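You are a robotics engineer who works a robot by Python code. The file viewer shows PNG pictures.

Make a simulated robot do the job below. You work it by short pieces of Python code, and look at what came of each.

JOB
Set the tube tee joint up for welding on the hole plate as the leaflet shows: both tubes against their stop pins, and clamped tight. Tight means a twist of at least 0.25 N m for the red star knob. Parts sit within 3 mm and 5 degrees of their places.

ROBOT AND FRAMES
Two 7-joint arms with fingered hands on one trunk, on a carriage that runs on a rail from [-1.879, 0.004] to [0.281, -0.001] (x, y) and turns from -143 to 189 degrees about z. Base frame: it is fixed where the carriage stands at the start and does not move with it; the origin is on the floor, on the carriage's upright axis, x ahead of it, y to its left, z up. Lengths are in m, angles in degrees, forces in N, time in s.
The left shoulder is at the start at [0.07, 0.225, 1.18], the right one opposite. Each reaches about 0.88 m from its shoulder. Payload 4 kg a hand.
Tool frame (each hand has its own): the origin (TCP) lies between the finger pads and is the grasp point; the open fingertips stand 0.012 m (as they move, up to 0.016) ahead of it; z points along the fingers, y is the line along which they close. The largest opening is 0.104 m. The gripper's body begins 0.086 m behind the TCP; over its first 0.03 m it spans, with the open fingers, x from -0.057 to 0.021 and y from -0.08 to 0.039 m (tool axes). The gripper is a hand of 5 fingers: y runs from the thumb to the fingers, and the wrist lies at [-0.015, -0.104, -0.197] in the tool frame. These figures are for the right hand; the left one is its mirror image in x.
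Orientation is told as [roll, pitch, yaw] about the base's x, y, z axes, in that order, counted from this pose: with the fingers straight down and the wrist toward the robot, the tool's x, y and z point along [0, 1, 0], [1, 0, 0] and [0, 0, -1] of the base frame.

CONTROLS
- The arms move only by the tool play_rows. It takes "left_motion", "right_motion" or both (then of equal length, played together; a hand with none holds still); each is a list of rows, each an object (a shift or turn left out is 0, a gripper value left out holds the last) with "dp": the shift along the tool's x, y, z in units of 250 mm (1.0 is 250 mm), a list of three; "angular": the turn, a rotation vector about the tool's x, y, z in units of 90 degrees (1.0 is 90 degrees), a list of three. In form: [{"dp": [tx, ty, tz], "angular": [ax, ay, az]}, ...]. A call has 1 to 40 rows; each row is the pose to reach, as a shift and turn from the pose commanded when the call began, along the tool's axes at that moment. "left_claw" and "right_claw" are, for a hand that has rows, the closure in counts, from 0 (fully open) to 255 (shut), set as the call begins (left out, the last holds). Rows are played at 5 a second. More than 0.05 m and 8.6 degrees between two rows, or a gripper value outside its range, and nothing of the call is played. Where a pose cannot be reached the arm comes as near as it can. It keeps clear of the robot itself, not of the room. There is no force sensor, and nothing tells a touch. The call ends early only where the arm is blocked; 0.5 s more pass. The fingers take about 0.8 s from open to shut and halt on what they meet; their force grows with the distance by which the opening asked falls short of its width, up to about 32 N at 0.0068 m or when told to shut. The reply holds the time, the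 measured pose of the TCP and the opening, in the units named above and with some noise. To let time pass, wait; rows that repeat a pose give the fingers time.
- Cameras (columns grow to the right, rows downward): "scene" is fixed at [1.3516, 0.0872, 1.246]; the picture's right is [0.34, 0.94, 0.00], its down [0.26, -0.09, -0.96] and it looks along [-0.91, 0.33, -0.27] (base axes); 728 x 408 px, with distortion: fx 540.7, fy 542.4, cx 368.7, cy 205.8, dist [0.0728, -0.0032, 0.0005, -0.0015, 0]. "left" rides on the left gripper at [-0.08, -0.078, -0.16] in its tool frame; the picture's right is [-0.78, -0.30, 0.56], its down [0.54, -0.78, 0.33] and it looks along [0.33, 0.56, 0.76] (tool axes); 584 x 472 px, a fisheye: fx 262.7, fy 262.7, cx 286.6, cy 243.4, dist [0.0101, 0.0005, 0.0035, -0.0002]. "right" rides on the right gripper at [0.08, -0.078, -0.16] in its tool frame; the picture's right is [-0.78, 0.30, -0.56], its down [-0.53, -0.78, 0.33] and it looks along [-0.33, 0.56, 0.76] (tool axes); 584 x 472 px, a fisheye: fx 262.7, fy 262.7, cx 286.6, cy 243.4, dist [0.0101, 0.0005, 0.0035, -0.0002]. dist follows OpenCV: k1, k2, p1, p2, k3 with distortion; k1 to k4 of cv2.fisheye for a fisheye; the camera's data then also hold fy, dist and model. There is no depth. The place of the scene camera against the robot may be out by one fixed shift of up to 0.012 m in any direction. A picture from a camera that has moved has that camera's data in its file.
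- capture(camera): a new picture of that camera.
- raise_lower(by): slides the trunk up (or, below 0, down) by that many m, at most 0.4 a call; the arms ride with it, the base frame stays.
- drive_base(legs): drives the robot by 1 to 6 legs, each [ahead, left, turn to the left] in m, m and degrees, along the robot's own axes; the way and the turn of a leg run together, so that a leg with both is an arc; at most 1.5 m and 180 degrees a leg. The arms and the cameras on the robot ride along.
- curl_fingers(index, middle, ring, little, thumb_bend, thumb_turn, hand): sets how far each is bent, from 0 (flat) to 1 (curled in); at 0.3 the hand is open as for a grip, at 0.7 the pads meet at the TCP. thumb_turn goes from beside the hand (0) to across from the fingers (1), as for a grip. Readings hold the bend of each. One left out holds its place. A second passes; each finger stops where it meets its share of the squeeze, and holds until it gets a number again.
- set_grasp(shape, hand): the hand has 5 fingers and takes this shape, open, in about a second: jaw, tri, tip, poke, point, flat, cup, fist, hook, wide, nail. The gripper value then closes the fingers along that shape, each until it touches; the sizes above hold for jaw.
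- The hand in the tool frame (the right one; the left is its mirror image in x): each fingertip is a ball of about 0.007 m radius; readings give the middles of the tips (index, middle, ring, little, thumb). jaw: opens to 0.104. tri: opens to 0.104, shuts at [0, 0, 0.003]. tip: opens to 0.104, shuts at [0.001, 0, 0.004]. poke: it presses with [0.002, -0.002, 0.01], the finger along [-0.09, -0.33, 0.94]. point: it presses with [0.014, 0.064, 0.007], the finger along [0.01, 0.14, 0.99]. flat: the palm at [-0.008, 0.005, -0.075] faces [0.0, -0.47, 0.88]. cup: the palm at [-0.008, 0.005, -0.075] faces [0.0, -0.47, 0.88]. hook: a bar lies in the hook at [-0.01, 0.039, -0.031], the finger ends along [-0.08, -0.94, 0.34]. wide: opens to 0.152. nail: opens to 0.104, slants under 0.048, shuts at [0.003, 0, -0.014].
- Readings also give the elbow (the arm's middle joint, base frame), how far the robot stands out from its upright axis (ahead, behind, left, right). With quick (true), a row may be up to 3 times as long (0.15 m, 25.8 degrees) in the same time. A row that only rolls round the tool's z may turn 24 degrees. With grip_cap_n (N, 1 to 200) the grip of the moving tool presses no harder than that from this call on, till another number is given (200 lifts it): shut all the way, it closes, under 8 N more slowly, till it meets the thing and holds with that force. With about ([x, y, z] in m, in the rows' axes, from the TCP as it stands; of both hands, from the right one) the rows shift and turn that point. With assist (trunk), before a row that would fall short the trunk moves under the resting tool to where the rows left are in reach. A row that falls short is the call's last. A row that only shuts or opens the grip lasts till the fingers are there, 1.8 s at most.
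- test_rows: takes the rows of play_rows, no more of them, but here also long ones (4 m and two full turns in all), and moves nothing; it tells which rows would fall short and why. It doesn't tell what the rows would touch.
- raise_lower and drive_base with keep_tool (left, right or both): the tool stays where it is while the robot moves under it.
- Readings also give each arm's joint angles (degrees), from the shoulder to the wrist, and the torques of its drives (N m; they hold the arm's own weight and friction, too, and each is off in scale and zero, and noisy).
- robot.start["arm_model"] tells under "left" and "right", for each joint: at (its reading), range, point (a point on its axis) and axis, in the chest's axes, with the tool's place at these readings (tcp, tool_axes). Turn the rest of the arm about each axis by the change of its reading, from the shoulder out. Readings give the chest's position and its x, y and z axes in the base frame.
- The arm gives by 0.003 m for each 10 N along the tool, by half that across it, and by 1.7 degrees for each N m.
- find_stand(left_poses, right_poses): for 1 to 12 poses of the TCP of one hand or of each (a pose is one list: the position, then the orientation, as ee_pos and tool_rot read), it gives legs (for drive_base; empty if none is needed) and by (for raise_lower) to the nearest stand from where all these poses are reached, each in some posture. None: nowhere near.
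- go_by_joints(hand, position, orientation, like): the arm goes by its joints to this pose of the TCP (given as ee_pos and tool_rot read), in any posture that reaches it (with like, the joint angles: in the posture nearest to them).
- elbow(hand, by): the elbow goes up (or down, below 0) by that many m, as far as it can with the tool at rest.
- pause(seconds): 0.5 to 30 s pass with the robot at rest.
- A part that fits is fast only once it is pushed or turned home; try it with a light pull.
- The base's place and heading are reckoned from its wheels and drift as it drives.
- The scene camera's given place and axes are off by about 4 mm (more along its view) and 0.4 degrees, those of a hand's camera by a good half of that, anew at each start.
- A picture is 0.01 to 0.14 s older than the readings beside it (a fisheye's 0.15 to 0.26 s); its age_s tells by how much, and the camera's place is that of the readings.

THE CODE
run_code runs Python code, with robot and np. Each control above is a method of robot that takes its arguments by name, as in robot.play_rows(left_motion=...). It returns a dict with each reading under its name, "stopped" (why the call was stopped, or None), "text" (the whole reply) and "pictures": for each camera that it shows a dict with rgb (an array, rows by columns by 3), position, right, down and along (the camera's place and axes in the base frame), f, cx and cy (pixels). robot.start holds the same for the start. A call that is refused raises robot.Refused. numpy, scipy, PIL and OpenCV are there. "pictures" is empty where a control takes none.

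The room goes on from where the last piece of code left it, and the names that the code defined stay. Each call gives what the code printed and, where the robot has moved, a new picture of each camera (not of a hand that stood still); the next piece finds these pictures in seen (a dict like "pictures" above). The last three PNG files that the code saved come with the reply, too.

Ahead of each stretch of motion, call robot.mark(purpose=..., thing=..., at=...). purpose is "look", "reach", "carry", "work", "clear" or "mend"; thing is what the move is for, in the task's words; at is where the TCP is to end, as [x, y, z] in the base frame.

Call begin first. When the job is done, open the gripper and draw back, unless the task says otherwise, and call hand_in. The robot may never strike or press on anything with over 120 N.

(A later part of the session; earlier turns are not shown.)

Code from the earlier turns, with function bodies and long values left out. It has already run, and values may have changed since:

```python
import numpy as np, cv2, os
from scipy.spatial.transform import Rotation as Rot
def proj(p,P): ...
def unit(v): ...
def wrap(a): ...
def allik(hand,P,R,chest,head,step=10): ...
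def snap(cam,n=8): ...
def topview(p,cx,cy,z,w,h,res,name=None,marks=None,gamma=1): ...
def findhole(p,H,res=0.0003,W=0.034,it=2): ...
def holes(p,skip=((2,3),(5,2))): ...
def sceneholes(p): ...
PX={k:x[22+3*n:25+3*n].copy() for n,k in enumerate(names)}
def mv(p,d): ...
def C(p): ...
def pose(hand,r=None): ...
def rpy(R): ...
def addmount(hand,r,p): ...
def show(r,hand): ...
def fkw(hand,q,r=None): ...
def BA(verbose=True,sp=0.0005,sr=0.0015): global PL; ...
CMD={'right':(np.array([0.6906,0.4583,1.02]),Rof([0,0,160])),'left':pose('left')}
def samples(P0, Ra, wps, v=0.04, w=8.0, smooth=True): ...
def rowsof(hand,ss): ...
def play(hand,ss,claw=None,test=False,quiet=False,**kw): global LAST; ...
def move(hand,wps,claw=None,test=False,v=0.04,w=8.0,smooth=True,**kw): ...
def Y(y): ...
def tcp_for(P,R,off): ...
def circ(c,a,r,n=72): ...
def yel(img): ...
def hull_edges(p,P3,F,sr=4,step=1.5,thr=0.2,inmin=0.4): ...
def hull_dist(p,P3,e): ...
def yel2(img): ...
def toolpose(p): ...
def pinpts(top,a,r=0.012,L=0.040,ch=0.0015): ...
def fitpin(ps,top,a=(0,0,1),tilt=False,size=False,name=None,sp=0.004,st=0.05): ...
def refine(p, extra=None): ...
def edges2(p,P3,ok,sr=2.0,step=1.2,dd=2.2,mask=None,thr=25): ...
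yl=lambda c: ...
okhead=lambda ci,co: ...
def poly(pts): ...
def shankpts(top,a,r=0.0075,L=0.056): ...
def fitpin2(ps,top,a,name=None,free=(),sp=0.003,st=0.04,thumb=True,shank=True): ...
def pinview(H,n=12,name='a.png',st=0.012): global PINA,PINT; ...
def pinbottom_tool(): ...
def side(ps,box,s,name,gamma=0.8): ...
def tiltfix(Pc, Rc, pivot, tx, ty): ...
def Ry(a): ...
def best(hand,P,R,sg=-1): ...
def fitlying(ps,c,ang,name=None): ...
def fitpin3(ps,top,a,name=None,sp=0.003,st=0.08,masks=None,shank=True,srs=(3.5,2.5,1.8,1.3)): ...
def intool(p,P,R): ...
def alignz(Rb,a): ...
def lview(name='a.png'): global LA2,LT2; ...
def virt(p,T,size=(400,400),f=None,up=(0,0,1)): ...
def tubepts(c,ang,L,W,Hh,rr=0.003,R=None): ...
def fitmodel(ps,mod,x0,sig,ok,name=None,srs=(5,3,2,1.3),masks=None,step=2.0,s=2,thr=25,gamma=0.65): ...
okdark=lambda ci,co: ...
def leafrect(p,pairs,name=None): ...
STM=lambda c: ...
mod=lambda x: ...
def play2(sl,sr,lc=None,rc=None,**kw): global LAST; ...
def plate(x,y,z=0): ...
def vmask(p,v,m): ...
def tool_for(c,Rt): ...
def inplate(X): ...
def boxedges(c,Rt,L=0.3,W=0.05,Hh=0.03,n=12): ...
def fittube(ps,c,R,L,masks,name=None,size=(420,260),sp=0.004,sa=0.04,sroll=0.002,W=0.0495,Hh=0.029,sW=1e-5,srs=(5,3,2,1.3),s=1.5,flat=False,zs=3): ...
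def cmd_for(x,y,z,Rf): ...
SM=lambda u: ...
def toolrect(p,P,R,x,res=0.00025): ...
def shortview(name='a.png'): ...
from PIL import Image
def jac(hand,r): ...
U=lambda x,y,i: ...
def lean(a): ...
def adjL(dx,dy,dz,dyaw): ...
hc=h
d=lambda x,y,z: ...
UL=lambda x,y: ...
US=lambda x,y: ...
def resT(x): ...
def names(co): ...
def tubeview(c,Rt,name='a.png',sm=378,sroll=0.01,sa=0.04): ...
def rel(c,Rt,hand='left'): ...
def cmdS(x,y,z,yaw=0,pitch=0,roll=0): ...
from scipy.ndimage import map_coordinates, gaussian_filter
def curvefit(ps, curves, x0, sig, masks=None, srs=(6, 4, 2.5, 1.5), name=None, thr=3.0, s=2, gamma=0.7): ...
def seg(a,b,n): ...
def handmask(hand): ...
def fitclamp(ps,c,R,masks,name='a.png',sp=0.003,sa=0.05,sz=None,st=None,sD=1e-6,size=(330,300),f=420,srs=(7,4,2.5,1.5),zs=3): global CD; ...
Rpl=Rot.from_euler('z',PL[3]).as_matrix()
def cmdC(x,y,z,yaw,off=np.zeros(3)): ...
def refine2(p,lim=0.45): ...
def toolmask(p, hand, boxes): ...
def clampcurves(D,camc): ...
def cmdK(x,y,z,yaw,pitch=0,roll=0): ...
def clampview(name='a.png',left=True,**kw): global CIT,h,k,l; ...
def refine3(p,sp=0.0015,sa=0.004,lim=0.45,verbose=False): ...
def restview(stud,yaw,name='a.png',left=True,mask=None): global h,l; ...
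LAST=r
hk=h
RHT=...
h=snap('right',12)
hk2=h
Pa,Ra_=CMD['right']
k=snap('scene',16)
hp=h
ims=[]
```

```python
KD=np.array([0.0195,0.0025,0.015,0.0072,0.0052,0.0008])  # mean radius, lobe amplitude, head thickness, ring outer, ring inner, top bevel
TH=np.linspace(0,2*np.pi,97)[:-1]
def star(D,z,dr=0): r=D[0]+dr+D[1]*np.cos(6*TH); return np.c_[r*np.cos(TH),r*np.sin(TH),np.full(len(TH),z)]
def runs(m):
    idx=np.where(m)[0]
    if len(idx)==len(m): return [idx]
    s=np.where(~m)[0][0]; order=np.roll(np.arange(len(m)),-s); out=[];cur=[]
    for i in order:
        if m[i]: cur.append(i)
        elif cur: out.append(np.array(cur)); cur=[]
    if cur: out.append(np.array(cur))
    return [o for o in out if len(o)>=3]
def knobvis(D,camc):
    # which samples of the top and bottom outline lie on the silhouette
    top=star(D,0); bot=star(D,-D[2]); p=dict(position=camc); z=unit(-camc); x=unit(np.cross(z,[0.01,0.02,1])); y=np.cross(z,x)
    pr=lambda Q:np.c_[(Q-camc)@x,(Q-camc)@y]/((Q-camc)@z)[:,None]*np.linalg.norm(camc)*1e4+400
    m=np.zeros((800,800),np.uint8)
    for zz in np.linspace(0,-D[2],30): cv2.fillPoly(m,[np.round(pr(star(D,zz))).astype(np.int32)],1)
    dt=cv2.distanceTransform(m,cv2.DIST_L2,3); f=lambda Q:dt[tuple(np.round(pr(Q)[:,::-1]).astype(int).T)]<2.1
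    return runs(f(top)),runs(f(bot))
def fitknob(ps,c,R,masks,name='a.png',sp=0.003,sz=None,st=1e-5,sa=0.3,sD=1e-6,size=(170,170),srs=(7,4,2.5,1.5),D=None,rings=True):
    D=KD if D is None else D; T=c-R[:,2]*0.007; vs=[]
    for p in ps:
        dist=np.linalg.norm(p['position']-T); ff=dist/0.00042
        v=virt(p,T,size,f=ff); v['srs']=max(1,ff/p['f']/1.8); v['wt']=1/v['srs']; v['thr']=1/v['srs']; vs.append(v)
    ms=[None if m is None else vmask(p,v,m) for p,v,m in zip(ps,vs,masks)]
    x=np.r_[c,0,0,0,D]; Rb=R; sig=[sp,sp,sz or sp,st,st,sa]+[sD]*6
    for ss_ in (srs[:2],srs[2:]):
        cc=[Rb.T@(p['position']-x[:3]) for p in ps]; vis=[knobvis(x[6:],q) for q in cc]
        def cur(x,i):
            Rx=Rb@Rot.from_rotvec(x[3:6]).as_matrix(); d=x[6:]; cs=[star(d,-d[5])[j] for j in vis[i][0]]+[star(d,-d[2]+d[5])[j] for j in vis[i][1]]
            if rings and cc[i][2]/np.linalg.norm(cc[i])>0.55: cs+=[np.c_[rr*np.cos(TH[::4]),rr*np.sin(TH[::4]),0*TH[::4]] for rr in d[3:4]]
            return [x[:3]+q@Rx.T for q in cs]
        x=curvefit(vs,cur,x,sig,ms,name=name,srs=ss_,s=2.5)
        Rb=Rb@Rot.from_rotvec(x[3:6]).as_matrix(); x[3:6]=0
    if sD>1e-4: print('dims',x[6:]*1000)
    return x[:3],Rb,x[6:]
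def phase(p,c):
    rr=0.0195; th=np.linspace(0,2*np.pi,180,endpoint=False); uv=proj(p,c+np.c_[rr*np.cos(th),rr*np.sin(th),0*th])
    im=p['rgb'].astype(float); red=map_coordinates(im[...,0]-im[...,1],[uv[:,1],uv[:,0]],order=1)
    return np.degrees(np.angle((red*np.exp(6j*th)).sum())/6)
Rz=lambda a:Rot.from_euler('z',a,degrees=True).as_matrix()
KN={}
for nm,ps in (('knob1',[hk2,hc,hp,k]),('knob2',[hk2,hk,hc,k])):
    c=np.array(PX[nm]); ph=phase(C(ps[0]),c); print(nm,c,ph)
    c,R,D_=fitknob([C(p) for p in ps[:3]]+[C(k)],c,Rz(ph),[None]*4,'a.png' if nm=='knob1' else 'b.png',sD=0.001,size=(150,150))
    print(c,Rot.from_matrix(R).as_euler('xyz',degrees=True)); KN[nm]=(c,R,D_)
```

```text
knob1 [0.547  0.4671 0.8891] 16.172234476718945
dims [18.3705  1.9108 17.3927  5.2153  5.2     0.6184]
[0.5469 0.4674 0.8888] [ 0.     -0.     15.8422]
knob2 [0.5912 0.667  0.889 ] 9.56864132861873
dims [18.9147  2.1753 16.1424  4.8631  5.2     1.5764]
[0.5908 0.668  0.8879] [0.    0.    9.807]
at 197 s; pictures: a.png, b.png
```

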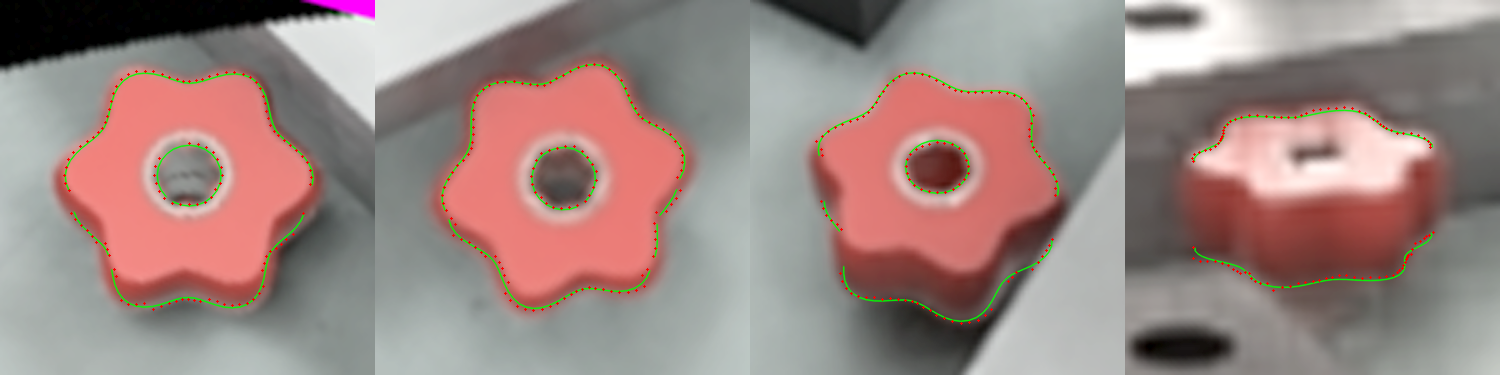

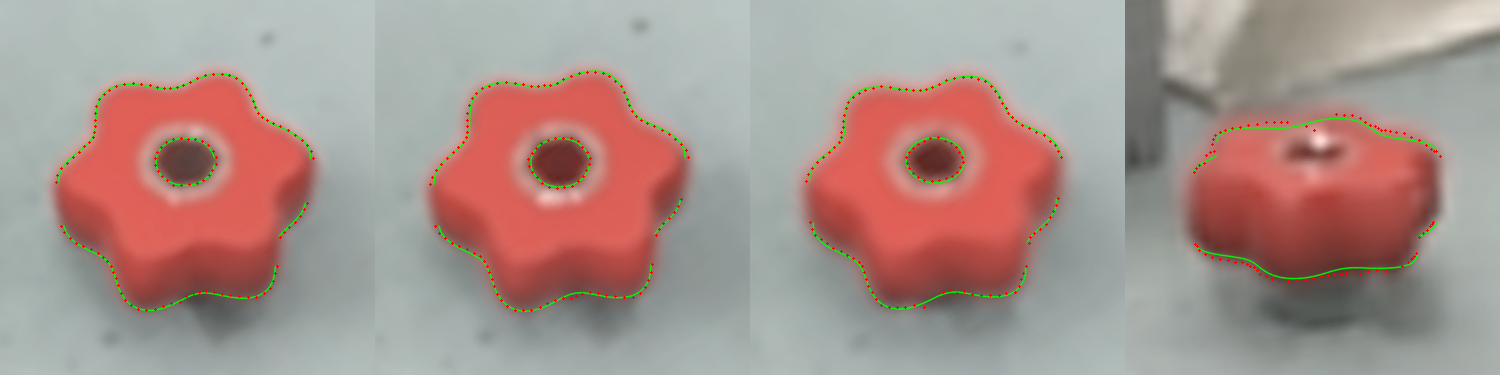

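```python
KD=np.array([0.0190,0.0022,0.0163,0.0050,0.0050,0.0012])
ch=np.array(LAST['chest position']); hd=LAST['robot x, y, heading'][2]
for hand,nm,xy in (('right','stud2',(0.1,0.15)),('right','stud1',(0.25,0.1)),('left','stud2',(0.1,0.15))):
    print(hand,nm)
    for yw in (range(0,300,20) if hand=='right' else range(-100,180,20)):
        o=sorted([a for a in allik(hand,plate(*xy,0.075),Y(yw),ch,hd,step=15) if a[1][5]<0 and a[2][2]<1.4],key=lambda a:-a[0])[:1]
        print('  ',yw,[(round(a[0]),a[1].round().astype(int).tolist(),a[2].round(2).tolist()) for a in o])
```

```text
right stud2
   0 [(12, [90, -9, -114, 60, 86, -103, 153], [0.4, 0.39, 1.27])]
   20 [(18, [93, -5, -115, 72, 79, -96, 143], [0.42, 0.39, 1.29])]
   40 [(22, [96, -1, -117, 83, 71, -88, 133], [0.45, 0.39, 1.31])]
   60 [(28, [98, 5, -119, 92, 62, -78, 122], [0.48, 0.39, 1.32])]
   80 [(38, [89, 15, -108, 97, 48, -75, 101], [0.54, 0.38, 1.27])]
   100 [(44, [77, 22, -94, 100, 41, -70, 73], [0.58, 0.36, 1.21])]
   120 [(46, [76, 26, -92, 98, 50, -57, 48], [0.6, 0.35, 1.21])]
   140 [(50, [75, 28, -89, 94, 66, -49, 16], [0.61, 0.34, 1.2])]
   160 [(49, [74, 26, -86, 86, 87, -50, -19], [0.6, 0.34, 1.2])]
   180 [(45, [74, 22, -84, 76, 102, -60, -49], [0.58, 0.35, 1.19])]
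   200 [(39, [82, 16, -97, 64, 124, -66, -77], [0.55, 0.38, 1.23])]
   220 [(31, [81, 8, -95, 51, 124, -82, -97], [0.5, 0.38, 1.23])]
   240 [(21, [85, -2, -107, 37, 133, -93, -119], [0.44, 0.39, 1.24])]
   260 [(10, [85, -13, -120, 22, 138, -105, -142], [0.38, 0.38, 1.24])]
   280 []
right stud1
   0 [(11, [98, 16, -120, 93, 84, -97, 161], [0.55, 0.38, 1.31])]
   20 [(22, [100, 19, -122, 101, 74, -91, 150], [0.57, 0.37, 1.33])]
   40 [(22, [102, 23, -125, 109, 63, -84, 138], [0.59, 0.36, 1.34])]
   60 [(29, [92, 34, -113, 115, 47, -84, 116], [0.65, 0.33, 1.28])]
   80 [(26, [93, 41, -115, 118, 41, -70, 99], [0.67, 0.31, 1.29])]
   100 [(26, [93, 47, -114, 118, 42, -55, 77], [0.7, 0.28, 1.28])]
   120 [(30, [91, 51, -112, 114, 54, -41, 47], [0.71, 0.26, 1.28])]
   140 [(36, [88, 52, -107, 108, 79, -36, 6], [0.72, 0.26, 1.27])]
   160 [(44, [85, 50, -103, 100, 104, -42, -34], [0.71, 0.27, 1.26])]
   180 [(50, [68, 45, -77, 91, 105, -65, -58], [0.69, 0.27, 1.19])]
   200 [(41, [82, 40, -96, 83, 123, -69, -82], [0.67, 0.31, 1.24])]
   220 [(33, [81, 34, -95, 75, 123, -82, -99], [0.64, 0.33, 1.23])]
   240 [(28, [90, 26, -111, 68, 132, -87, -120], [0.6, 0.36, 1.27])]
   260 [(21, [97, 17, -126, 65, 138, -90, -140], [0.56, 0.37, 1.31])]
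   280 [(19, [97, 13, -126, 66, 130, -95, -153], [0.54, 0.38, 1.31])]
left stud2
   -100 [(9, [88, -12, -128, 26, 140, -106, -153], [0.11, 0.41, 1.26])]
   -80 [(16, [86, -3, -113, 35, 135, -99, -132], [0.06, 0.42, 1.25])]
   -60 [(26, [83, 7, -99, 46, 127, -89, -110], [0.0, 0.42, 1.24])]
   -40 [(35, [84, 15, -100, 59, 129, -74, -91], [-0.04, 0.42, 1.24])]
   -20 [(45, [76, 22, -86, 71, 111, -66, -66], [-0.09, 0.4, 1.2])]
   0 [(51, [75, 28, -86, 82, 100, -54, -40], [-0.12, 0.39, 1.2])]
   20 [(53, [75, 31, -88, 91, 81, -48, -7], [-0.14, 0.39, 1.2])]
   40 [(46, [63, 29, -73, 98, 55, -60, 20], [-0.13, 0.37, 1.15])]
   60 [(43, [63, 27, -76, 101, 41, -69, 48], [-0.12, 0.37, 1.15])]
   80 [(41, [77, 24, -94, 101, 40, -74, 80], [-0.1, 0.4, 1.21])]
   100 [(36, [90, 16, -109, 98, 49, -79, 107], [-0.05, 0.42, 1.27])]
   120 [(26, [99, 5, -121, 92, 66, -80, 127], [0.01, 0.42, 1.33])]
   140 [(23, [98, 0, -121, 83, 76, -88, 139], [0.04, 0.42, 1.32])]
   160 [(19, [96, -4, -120, 72, 86, -95, 149], [0.07, 0.42, 1.31])]
at 197 s; pictures: none, as the robot has not moved
```

```python
Pa,Ra_=CMD['right']
cK,RK,_=KN['knob1']
yK=99.0
Pk=np.array([cK[0],cK[1],0.8848])+Y(yK)@np.array([0,0.001,0])
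robot.mark(purpose='reach',thing='red star knob',at=Pk.tolist())
wps=[(Pa+[0,0,0.02],Ra_,0.016),(Pa+[0.005,0,0.05],Y(258),0.025),(np.array([0.48,0.485,0.99]),Y(180),0.04),(Pk+[0,0,0.045],Y(yK+3),0.04),(Pk+[0,0,0.004],Y(yK),0.015),(Pk,Y(yK),0.004)]
ss=samples(*CMD['right'],wps,0.04,8.3); print(len(ss))
t=play('right',ss,test=True)
r=play('right',ss,claw=112)
h=snap('right',12); addmount('right',LAST,h); print(refine3(h)); Pt,Rt=toolpose(h); print(Pt,rpy(Rt),Rt.T@(cK-Pt))
Image.fromarray(cv2.resize(virt(C(h),cK,(260,220),f=480)['rgb'],None,fx=3,fy=3,interpolation=cv2.INTER_CUBIC)).save('a.png')
```

```text
27
27 rows: every row is in reach
right fingertips at the last pose, as now bent (base frame): [[0.533, 0.501, 0.881], [0.55, 0.505, 0.881], [0.573, 0.465, 0.942], [0.585, 0.466, 0.948], [0.553, 0.432, 0.882]]
t 203.0 stop None pos [0.5475, 0.4685, 0.8866] rot [0.1, 0.0, 99.2] w 0.0582
  q [66.0, 70.0, -98.9, 113.7, 34.2, -38.9, 57.9] tau [13.93, 4.52, 8.31, 2.52, -0.44, 0.49, 0.28] elbow [0.7697, 0.1528, 1.2244] chest z 1.2814
  bend [0.47, 0.48, 0.95, 0.96, 0.47, 1.0] tips [[0.0092, 0.0357, 0.0039], [-0.0087, 0.0351, 0.0035], [-0.0247, -0.0071, -0.0562], [-0.0364, -0.0079, -0.0616], [0.0, -0.037, 0.0032]]
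  err mm [0.7 0.1 1.8] deg [-0.02  0.1   0.2 ] rows 27
(10, array([ 0.2, -0.1,  0.3, -2. , -1.4, -1.1]), np.float64(0.11))
[0.5475 0.4684 0.8855] [ 0.1321  0.0771 99.0139] [ 0.0007 -0.001  -0.0033]
at 203 s; pictures: scene, right, a.png
```

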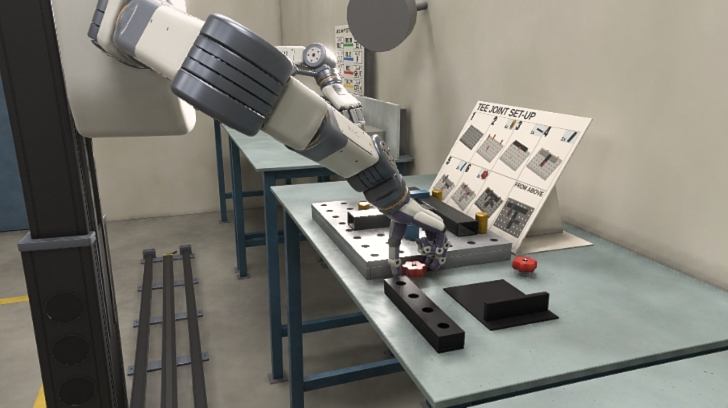

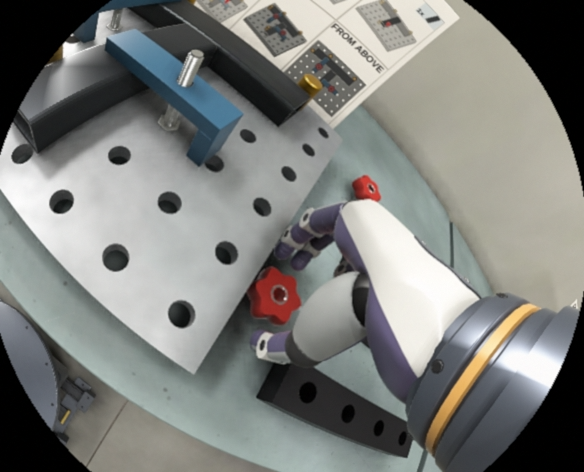

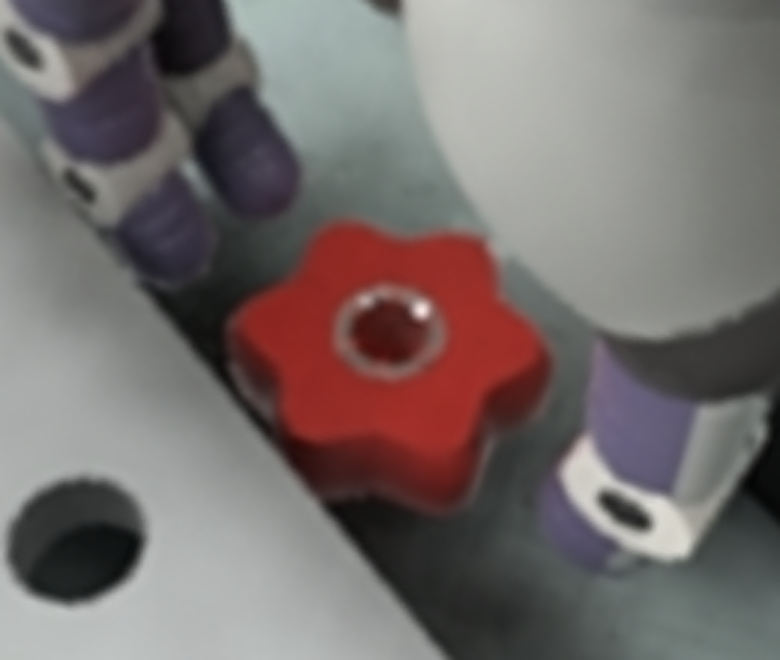

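```python
Pa,Ra_=CMD['right']; Pb=Pa+[-0.0003,0,-0.0013]
r=play('right',[(Pb,Y(100)),(Pb,Y(102))]+[(Pb,Y(103.5))]*7,claw=255,grip_cap_n=18)
RHK=poly([(246,335),(250,362),(300,368),(400,330),(400,190),(330,195),(280,228),(270,262),(285,276),(305,272),(322,280),(298,305),(290,322),(265,322)])
def knobview(c,R,name='a.png',others=(),st=0.05,sz=None,mask=None,**kw):
    global h,KIT
    h=snap('right',12); addmount('right',LAST,h); print(refine3(h)); Pt,Rt=toolpose(h)
    if c is None: c,R=Pt+Rt@KIT[0],Rt@KIT[1]
    c,R,_=fitknob([C(h)]+[C(o) for o,m in others],c,R,[mask or RHK]+[m for o,m in others],name,st=st,sz=sz,**kw)
    KIT=(Rt.T@(c-Pt),Rt.T@R)
    print('tool',Pt,rpy(Rt),'cmd',CMD['right'][0],rpy(CMD['right'][1]))
    print('knob',c,inplate(c),'axis',np.degrees(R[:2,2]),'phase',np.degrees(np.arctan2(R[1,0],R[0,0])),'in tool',KIT[0]*1000,np.degrees(KIT[1][:2,2]))
    return c,R
cK,RK=knobview(cK,Rz(14),sz=0.0005)
```

```text
t 204.9 stop None pos [0.5476, 0.4689, 0.8834] rot [0.1, 0.0, 103.5] w 0.0349
  q [67.0, 70.1, -100.1, 112.5, 37.6, -35.4, 51.5] tau [14.71, 3.88, 7.94, 3.12, -0.22, 0.66, 0.24] elbow [0.7698, 0.1489, 1.2254] chest z 1.2813
  bend [0.57, 0.58, 1.0, 1.0, 0.55, 1.0] tips [[0.0089, 0.0245, 0.004], [-0.0078, 0.0235, 0.0034], [-0.0258, -0.0072, -0.0629], [-0.0359, -0.007, -0.0683], [-0.0005, -0.026, 0.0027]]
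  err mm [ 1.1  0.5 -0.1] deg [-0.02  0.1  -0.  ] rows 9
(10, array([ 0.4,  0.3,  0. , -1.4, -0.2,  0.3]), np.float64(0.08))
tool [0.5471 0.4689 0.8831] [  0.0416   0.0529 103.4423] cmd [0.5465 0.4684 0.8835] [  0.    0.  103.5]
knob [0.5464 0.4677 0.8889] [399.6713  55.8685  -7.5477] axis [ 0.0855 -2.0273] phase 18.68378635488411 in tool [ 0.8875 -0.9913 -5.7937] [ 0.4296 -2.0445]
at 205 s; pictures: scene, right, a.png
```

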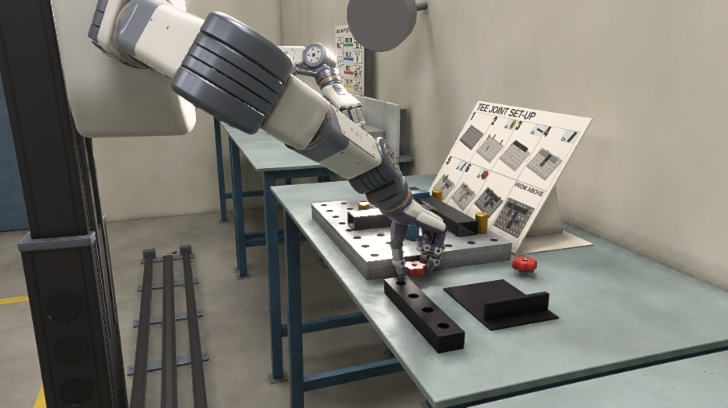

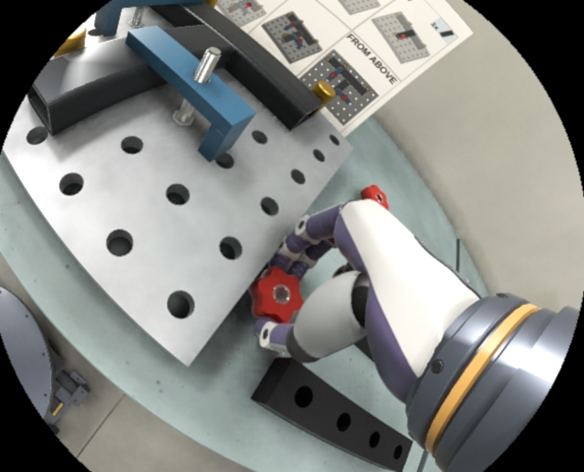

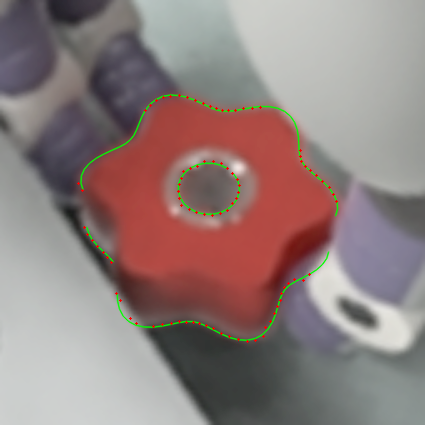

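```python
robot.mark(purpose='carry',thing='red star knob',at=[0.247,0.5625,0.985])
Pa,Ra_=CMD['right']
r=move('right',[(Pa+[0.003,0,0.035],Ra_)],v=0.013)
k=snap('scene',12)
cK,RK=knobview(None,None,sz=0.001)
```

```text
t 206.3 stop None pos [0.5507, 0.4681, 0.9197] rot [0.1, 0.0, 103.5] w 0.0349
  q [70.8, 72.9, -98.9, 115.8, 44.0, -38.3, 46.7] tau [14.57, 4.62, 8.7, 2.56, -0.39, 0.54, 0.24] elbow [0.7739, 0.1383, 1.2422] chest z 1.2813
  bend [0.57, 0.58, 1.0, 1.0, 0.55, 1.0] tips [[0.0089, 0.0245, 0.004], [-0.0078, 0.0235, 0.0034], [-0.0253, -0.0051, -0.0651], [-0.0364, -0.0063, -0.0696], [-0.0005, -0.026, 0.0027]]
  err mm [ 1.2 -0.3  1.2] deg [-0.02  0.1   0.  ] rows 5
(11, array([ 0.6, -0.1, -0.6, -1.9, -2.1,  0.4]), np.float64(0.09))
tool [0.5505 0.4686 0.9171] [  0.0118   0.0584 103.4901] cmd [0.5495 0.4684 0.9185] [  0.    0.  103.5]
knob [0.5506 0.4684 0.9214] [403.8371  56.5348  24.9462] axis [-0.4974 -0.9236] phase 18.849714036102913 in tool [-0.073  -0.302  -4.2718] [ 0.7109 -0.8405]
at 206 s; pictures: scene, right, a.png
```

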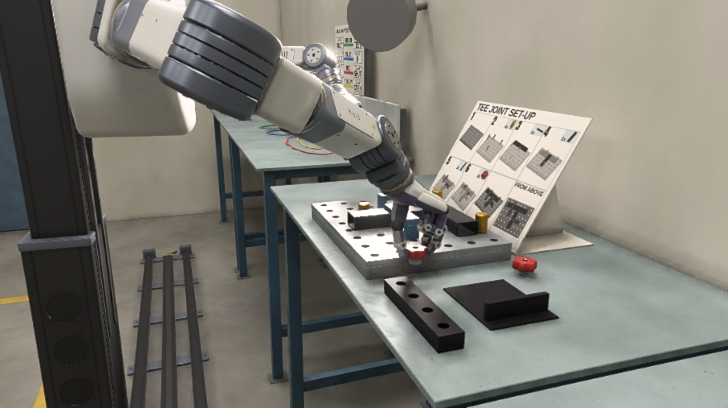

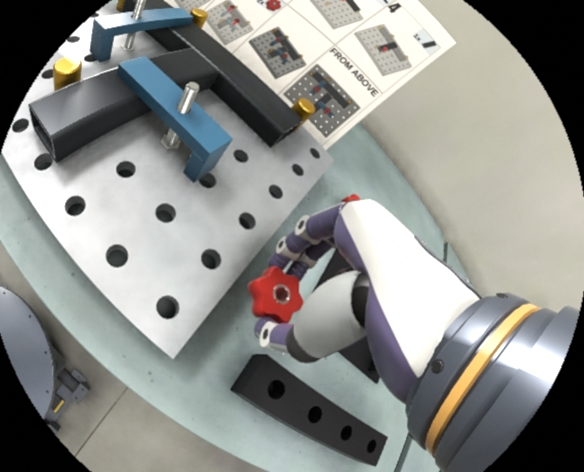

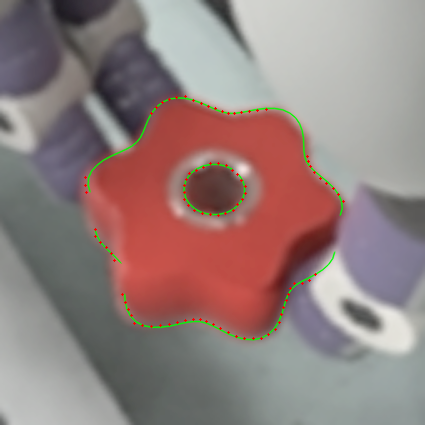

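```python
Pa,Ra_=CMD['right']
S2=plate(0.1,0.15,0); S1=plate(0.25,0.1,0)
Ph=np.array([S2[0],S2[1],0.9905])-Y(220)@np.array([0.0003,-0.0006,0])
wps=[(Pa+[-0.01,0.003,0.06],Y(115),0.035),(np.array([0.44,0.50,1.015]),Y(155),0.045),(Ph+[0.005,0,0.025],Y(217),0.045),(Ph+[0,0,0.003],Y(220),0.012),(Ph,Y(220),0.003)]
ss=samples(*CMD['right'],wps,0.04,8.3); print(len(ss))
t=play('right',ss,test=True)
t=play('right',[ss[i] for i in (3,6,9,12,len(ss)-1)]+[(Ph-[0,0,0.015],Y(y)) for y in range(220,10,-20)],test=True)
```

```text
19
19 rows: every row is in reach
right fingertips at the last pose, as now bent (base frame): [[0.234, 0.54, 0.987], [0.224, 0.554, 0.987], [0.234, 0.585, 1.056], [0.227, 0.595, 1.061], [0.267, 0.58, 0.988]]
16 rows: every row is in reach
right fingertips at the last pose, as now bent (base frame): [[0.266, 0.579, 0.972], [0.271, 0.563, 0.972], [0.25, 0.537, 1.041], [0.254, 0.526, 1.046], [0.221, 0.553, 0.973]]
at 206 s; pictures: scene
```

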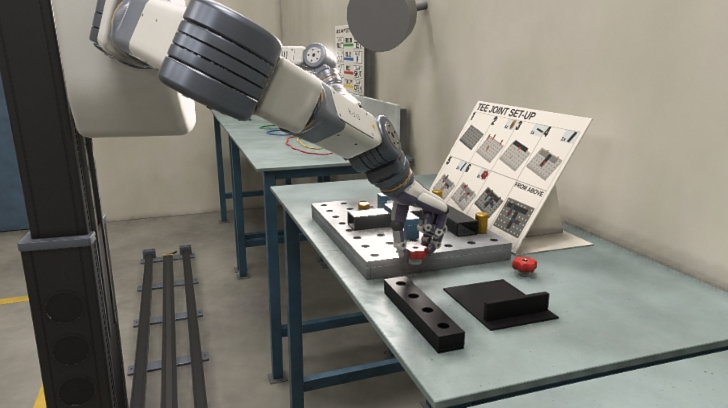

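```python
r=play('right',ss)
l=snap('left',16); print(refine3(l)); k=snap('scene',16)
cK,RK=knobview(None,None,sz=0.001)
FK=[((-17,17,-60),(17,45,11)),((-10,-45,-60),(10,-18,11))]
def stud_views(S,z=0.075,name='b.png',kn=None):
    ims=[]
    for p in (h,l,k):
        q=C(p); T=S+[0,0,z]; v_=virt(q,T,(420,480),f=np.linalg.norm(q['position']-T)/0.0002); im=(255*(v_['rgb']/255.)**0.75).astype(np.uint8)
        P_=lambda X:np.round(proj(v_,X)*8).astype(np.int32)
        for zz in (0.042,0.0655): cv2.polylines(im,[P_(circ(S+[0,0,zz],[0,0,1],0.005))],True,(0,255,255),1,cv2.LINE_AA,3)
        if kn is not None:
            c,R=kn
            for X in (star(KD,-0.001),star(KD,-0.0153),circ([0,0,-0.0275],[0,0,1],0.009),circ([0,0,0],[0,0,1],0.005)): cv2.polylines(im,[P_(c+X@R.T)],True,(0,255,0),1,cv2.LINE_AA,3)
        ims.append(im)
    Image.fromarray(np.hstack(ims)).save(name)
stud_views(S2,kn=(cK,RK))
```

```text
t 210.4 stop None pos [0.2451, 0.5629, 0.9905] rot [-0.1, 0.0, -140.1] w 0.0339
  q [79.8, 8.7, -88.8, 52.3, 119.4, -84.8, -94.1] tau [25.4, -0.76, 7.15, 1.88, 0.95, 0.1, 0.25] elbow [0.5052, 0.3842, 1.2285] chest z 1.2854
  bend [0.57, 0.58, 1.0, 1.0, 0.55, 1.0] tips [[0.0089, 0.0245, 0.004], [-0.0087, 0.0228, 0.0034], [-0.0256, -0.0036, -0.065], [-0.0376, -0.0053, -0.0711], [-0.0005, -0.026, 0.0027]]
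  err mm [-1.3  0.4  0. ] deg [ 0.08  0.06 -0.1 ] rows 19
(15, array([ 0.7,  1. ,  0.4, -0. ,  0.4, -0.6]), np.float64(0.09))
(10, array([ 1.2, -0.2,  0.4, -1.4, -1.7, -0.4]), np.float64(0.11))
tool [0.2468 0.5629 0.9899] [  -0.1089   -0.0304 -140.1551] cmd [0.2464 0.5625 0.9905] [   0.    0. -140.]
knob [0.2461 0.5631 0.9935] [ 99.0897 150.4605  97.0006] axis [ 0.4668 -0.7745] phase 132.79005674243933 in tool [-0.5932  0.4301 -3.5475] [0.7848 0.1682]
at 210 s; pictures: scene, right, a.png, b.png
```

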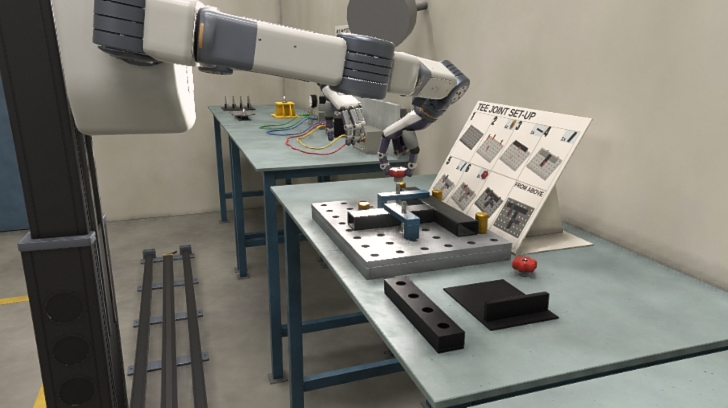

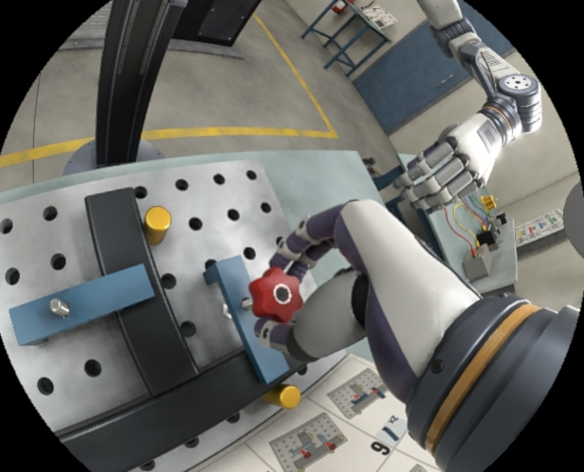

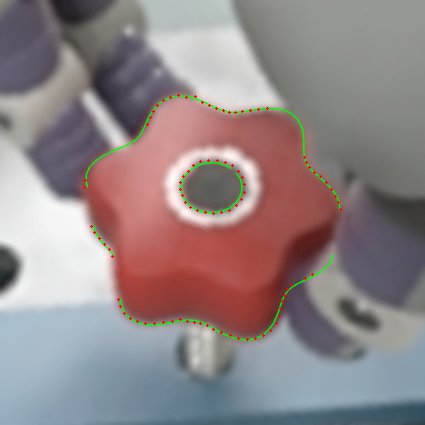

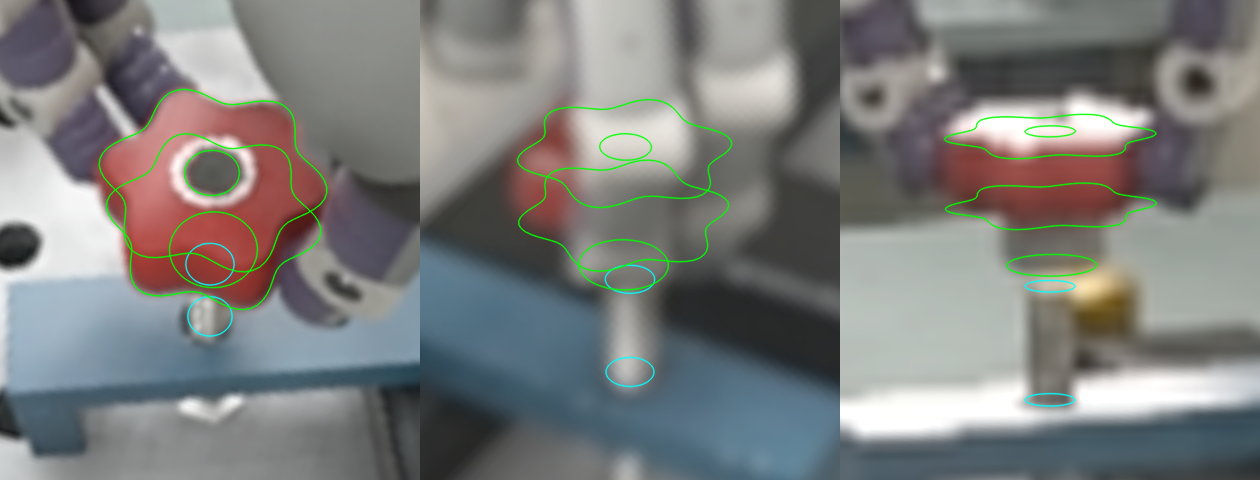

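```python
Pa,Ra_=CMD['right']
KIT=(np.array([0.0003,-0.0004,-0.0052]),KIT[1])
d0=np.array([-0.0002,-0.0004,0])
r=play('right',[(Pa+d0+[0,0,-z/1000],Ra_) for z in (2.5,5,7,8.5,9)])
l=snap('left',12); refine3(l); k=snap('scene',12)
cK,RK=knobview(None,None,sz=0.0003)
stud_views(S2,kn=(cK,RK))
```

```text
t 211.5 stop None pos [0.2462, 0.5622, 0.9822] rot [-0.1, 0.0, -140.2] w 0.0337
  q [78.9, 8.4, -88.9, 51.7, 118.9, -84.3, -94.7] tau [25.27, -1.9, 7.4, 1.12, 1.11, 0.08, 0.12] elbow [0.5053, 0.3816, 1.2197] chest z 1.2854
  bend [0.57, 0.58, 1.0, 1.0, 0.55, 1.0] tips [[0.0089, 0.0245, 0.004], [-0.0087, 0.0228, 0.0034], [-0.0256, -0.0036, -0.065], [-0.0376, -0.0053, -0.0711], [-0.0005, -0.026, 0.0027]]
  err mm [0.  0.1 0.7] deg [ 0.08  0.06 -0.2 ] rows 5
(10, array([ 1. ,  0.1,  0.6, -1.3, -1.5,  0.4]), np.float64(0.13))
tool [0.2465 0.5626 0.9817] [  -0.1293    0.0139 -140.228 ] cmd [0.2462 0.5621 0.9815] [   0.    0. -140.]
knob [0.2462 0.5627 0.9866] [ 99.1773 150.0331  90.1707] axis [-1.9041 -0.897 ] phase 131.85353253234757 in tool [-0.2651  0.178  -4.9754] [-0.6579  2.0234]
at 212 s; pictures: scene, right, a.png, b.png
```

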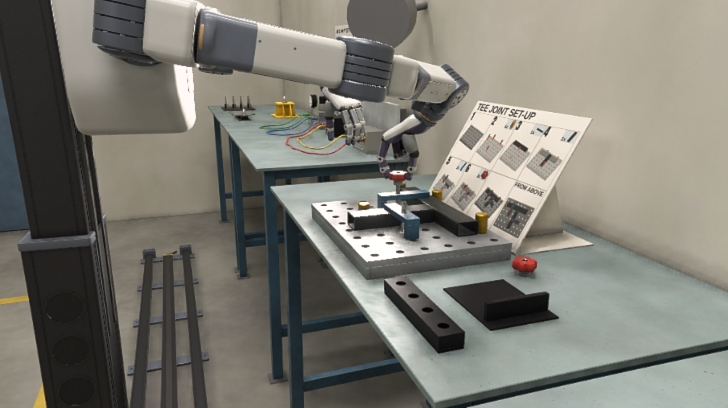

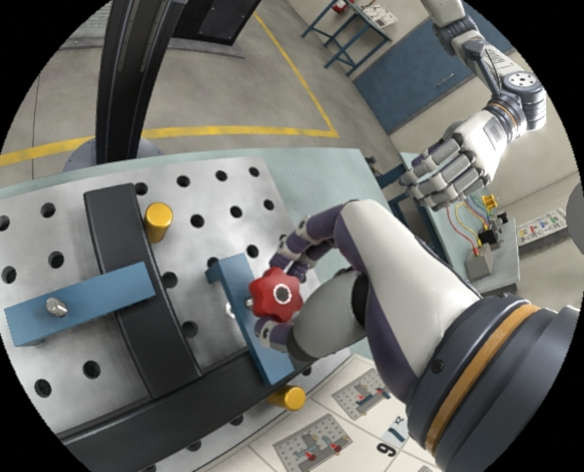

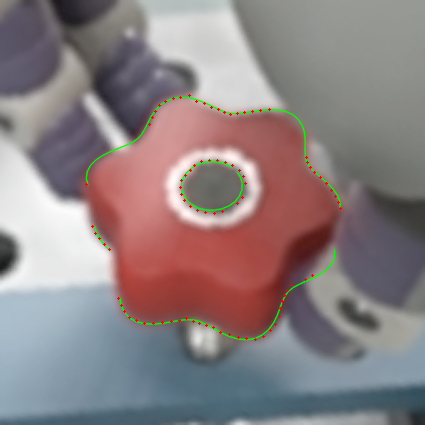

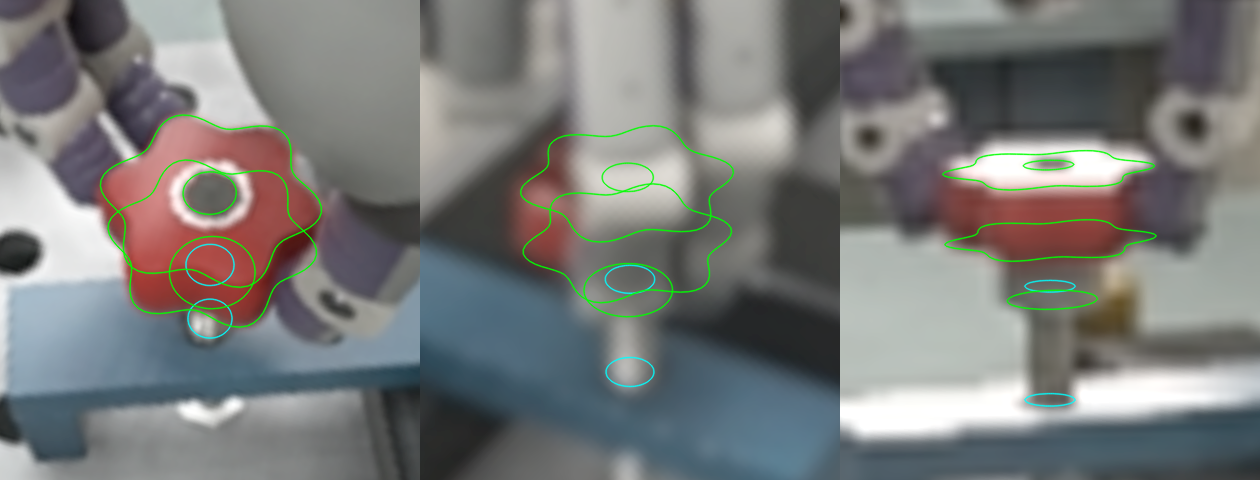

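```python
def dz(): return (pose('right')[0][2]-CMD['right'][0][2])*1000
for i in range(3):
    Pa,Ra_=CMD['right']
    r=play('right',[(Pa+[0,0,-z/1000],Ra_) for z in (2.5,4.5,5)],quiet=True)
    print(r['right_ee_pos'],r['right_joint torques'],r['right_fingertips'][0],r['right_fingertips'][4],r['right_width'])
    if dz()>1.7 or r['right_joint torques'][0]<23.3: break
l=snap('left',12); refine3(l); k=snap('scene',12)
cK,RK=knobview(None,None,sz=0.0003)
stud_views(S2,kn=(cK,RK))
```

```text
err mm [-1.2 -0.6 -0.5] deg [ 0.08  0.06 -0.2 ] rows 3
[0.245, 0.5615, 0.976] [24.91, -2.01, 7.04, 1.04, 0.98, 0.16, 0.17] [0.0089, 0.0245, 0.004] [-0.0005, -0.026, 0.0027] 0.0339
  err mm [-0.4 -0.1 -0.3] deg [ 0.08  0.06 -0.2 ] rows 3
[0.2458, 0.562, 0.9712] [24.96, -1.89, 7.1, 1.41, 1.05, 0.14, 0.21] [0.0089, 0.0245, 0.004] [-0.0005, -0.026, 0.0027] 0.0339
  err mm [-0.6  1.2  1.3] deg [ 0.08  0.06 -0.2 ] rows 3
[0.2456, 0.5633, 0.9678] [24.19, -1.58, 5.88, 1.87, 0.9, 0.17, 0.2] [0.0093, 0.023, 0.0033] [-0.0005, -0.026, 0.0027] 0.0339
(9, array([ 0.3,  0. , -0.5, -0.3, -1.3, -1.3]), np.float64(0.12))
tool [0.2464 0.562  0.9669] [  -0.2235    0.0466 -140.2103] cmd [0.2462 0.5621 0.9665] [   0.    0. -140.]
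knob [0.2465 0.5627 0.9716] [ 99.4456 150.0218  75.1615] axis [ 0.4484 -0.5337] phase 132.87057459087913 in tool [-0.4869 -0.4656 -4.7537] [ 0.4736 -0.0496]
at 214 s; pictures: scene, right, a.png, b.png
```

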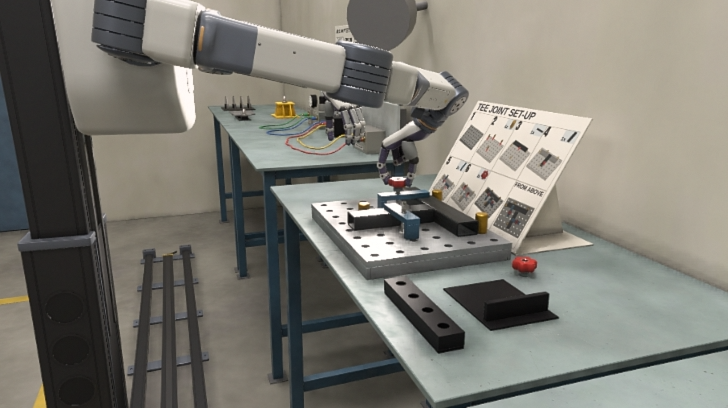

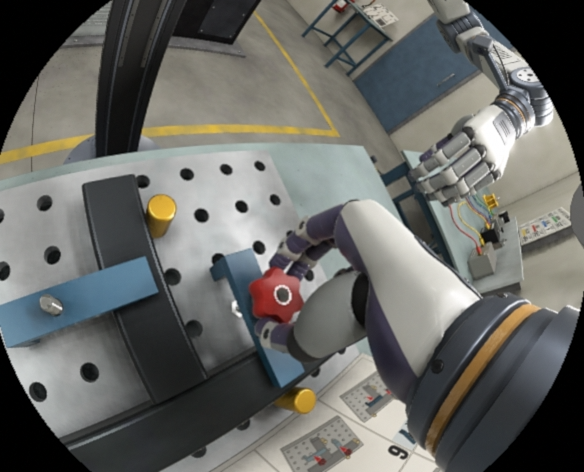

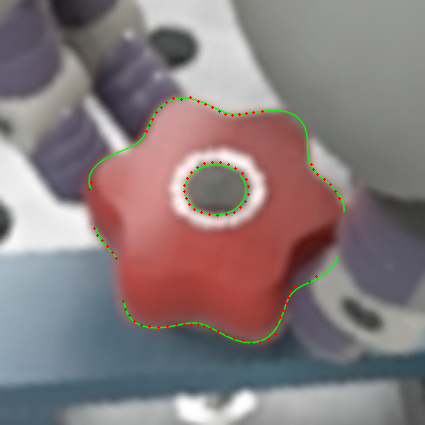

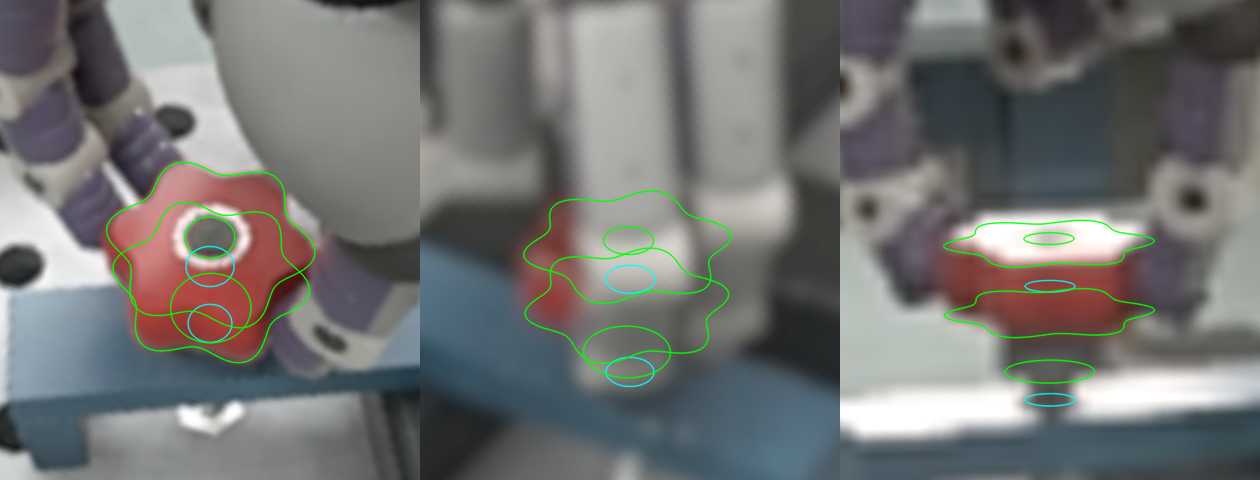

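```python
Pa,Ra_=CMD['right']
r=play('right',[(Pa+[0,0,-z/1000],Ra_) for z in (1.8,2.5,2.5)])
l=snap('left',12); refine3(l); k=snap('scene',12)
cK,RK=knobview(None,None,sz=0.0003)
stud_views(S2,kn=(cK,RK))
```

```text
t 215.4 stop None pos [0.2454, 0.5633, 0.9673] rot [-0.2, 0.0, -140.1] w 0.0337
  q [77.5, 7.8, -88.8, 50.1, 118.0, -83.9, -96.0] tau [22.29, -2.64, 5.59, 0.61, 0.39, 0.54, 0.05] elbow [0.4951, 0.3787, 1.2127] chest z 1.2858
  bend [0.58, 0.58, 1.0, 1.0, 0.55, 1.0] tips [[0.0093, 0.023, 0.0033], [-0.0087, 0.0228, 0.0034], [-0.0256, -0.0036, -0.065], [-0.0376, -0.0053, -0.0711], [-0.0005, -0.026, 0.0027]]
  err mm [-0.8  1.2  3.3] deg [ 0.15  0.13 -0.1 ] rows 3
(9, array([ 0. ,  0.3, -0.5, -0.5, -1.2, -2.6]), np.float64(0.12))
tool [0.246  0.5623 0.9664] [  -0.2565    0.0569 -140.217 ] cmd [0.2462 0.5621 0.964 ] [   0.    0. -140.]
knob [0.2462 0.5628 0.9712] [ 99.2268 150.1625  74.7622] axis [0.7098 0.4122] phase 133.40363880641618 in tool [-0.2818 -0.5436 -4.7973] [-0.119  -0.8661]
at 215 s; pictures: scene, a.png, b.png
```

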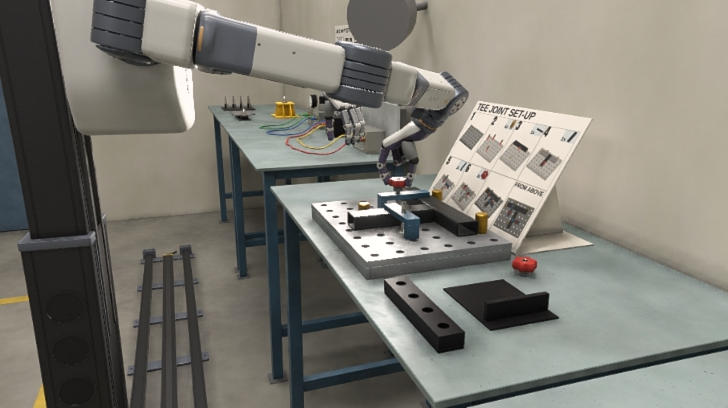

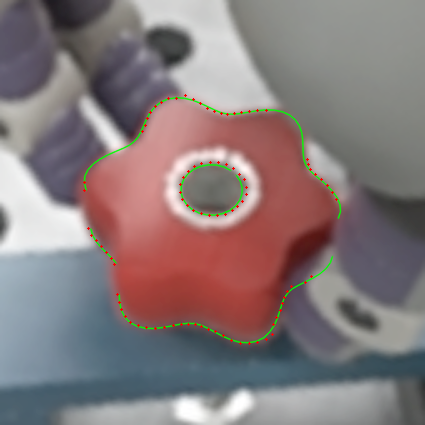

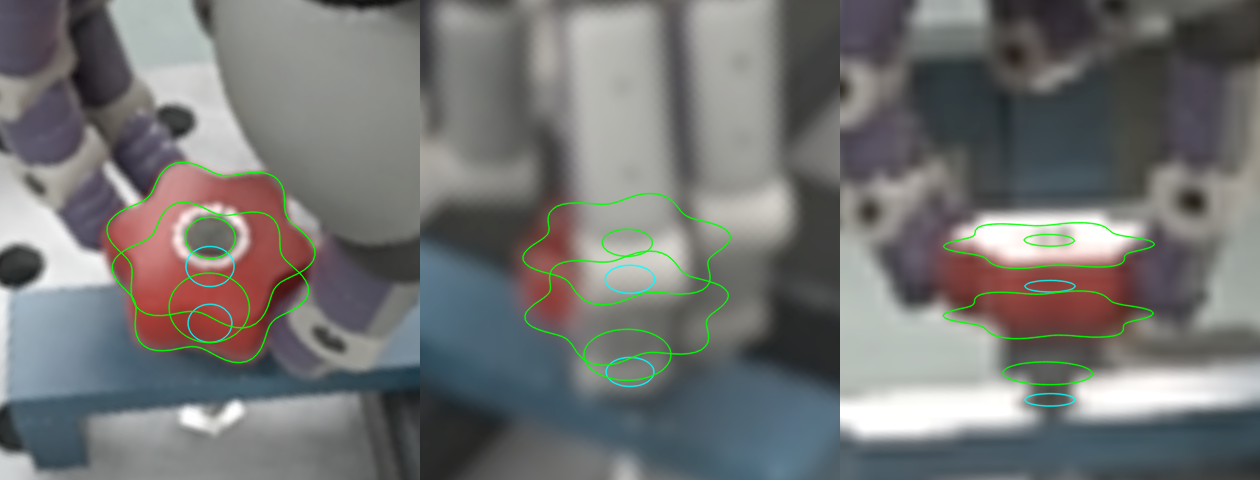

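```python
robot.mark(purpose='work',thing='red star knob',at=[0.247,0.5625,0.9605])
AX=np.array([0.0,-0.0004,0])     # knob axis in the tool
def atstud(S,z,yaw,off=(0,0)): return (np.array([S[0]+off[0],S[1]+off[1],z])-Y(yaw)@AX,Y(yaw))
def stroke(S,z0,z1,y0,y1,step=12,off=(0,0)):
    n=int(np.ceil(abs(y1-y0)/step))+1; w=np.ones(n); w[0]=w[-1]=0.5; u=np.cumsum(w)/w.sum()
    return [atstud(S,z0+(z1-z0)*a,y0+(y1-y0)*a,off) for a in u]
print(atstud(S2,0.964,220)[0],CMD['right'][0])
try:
    r=play('right',stroke(S2,0.9645,0.964,220,130))
except robot.Refused as e: print('refused',e)
l=snap('left',12); refine3(l); k=snap('scene',12)
cK,RK=knobview(None,None,sz=0.0003)
stud_views(S2,kn=(cK,RK))
```

```text
[0.2467 0.5624 0.964 ] [0.2462 0.5621 0.964 ]
t 217.7 stop None pos [0.2461, 0.5635, 0.9674] rot [0.1, -0.4, 130.3] w 0.0335
  q [85.9, 25.1, -106.6, 95.2, 59.5, -40.7, 41.6] tau [20.18, -0.1, 7.7, 0.25, -0.39, 0.28, 0.2] elbow [0.5993, 0.356, 1.2601] chest z 1.2901
  bend [0.58, 0.58, 1.0, 1.0, 0.56, 1.0] tips [[0.0093, 0.023, 0.0033], [-0.01, 0.0236, 0.004], [-0.0256, -0.0036, -0.065], [-0.0376, -0.0053, -0.0711], [-0.0019, -0.027, 0.0032]]
  err mm [-0.7  0.5  3.4] deg [0.24 0.33 0.3 ] rows 9
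(11, array([ 0.3,  0.3, -0.8, -0.5, -2.1,  7.8]), np.float64(0.1))
tool [0.246  0.563  0.9659] [  0.0437  -0.2213 130.5681] cmd [0.2468 0.563  0.964 ] [  0.   0. 130.]
knob [0.2469 0.5636 0.9707] [ 99.9177 150.928   74.2431] axis [ 0.5789 -1.0804] phase 45.807247764207666 in tool [-1.0904 -0.1771 -4.7923] [ 0.3065 -0.9759]
at 218 s; pictures: scene, right, a.png, b.png
```

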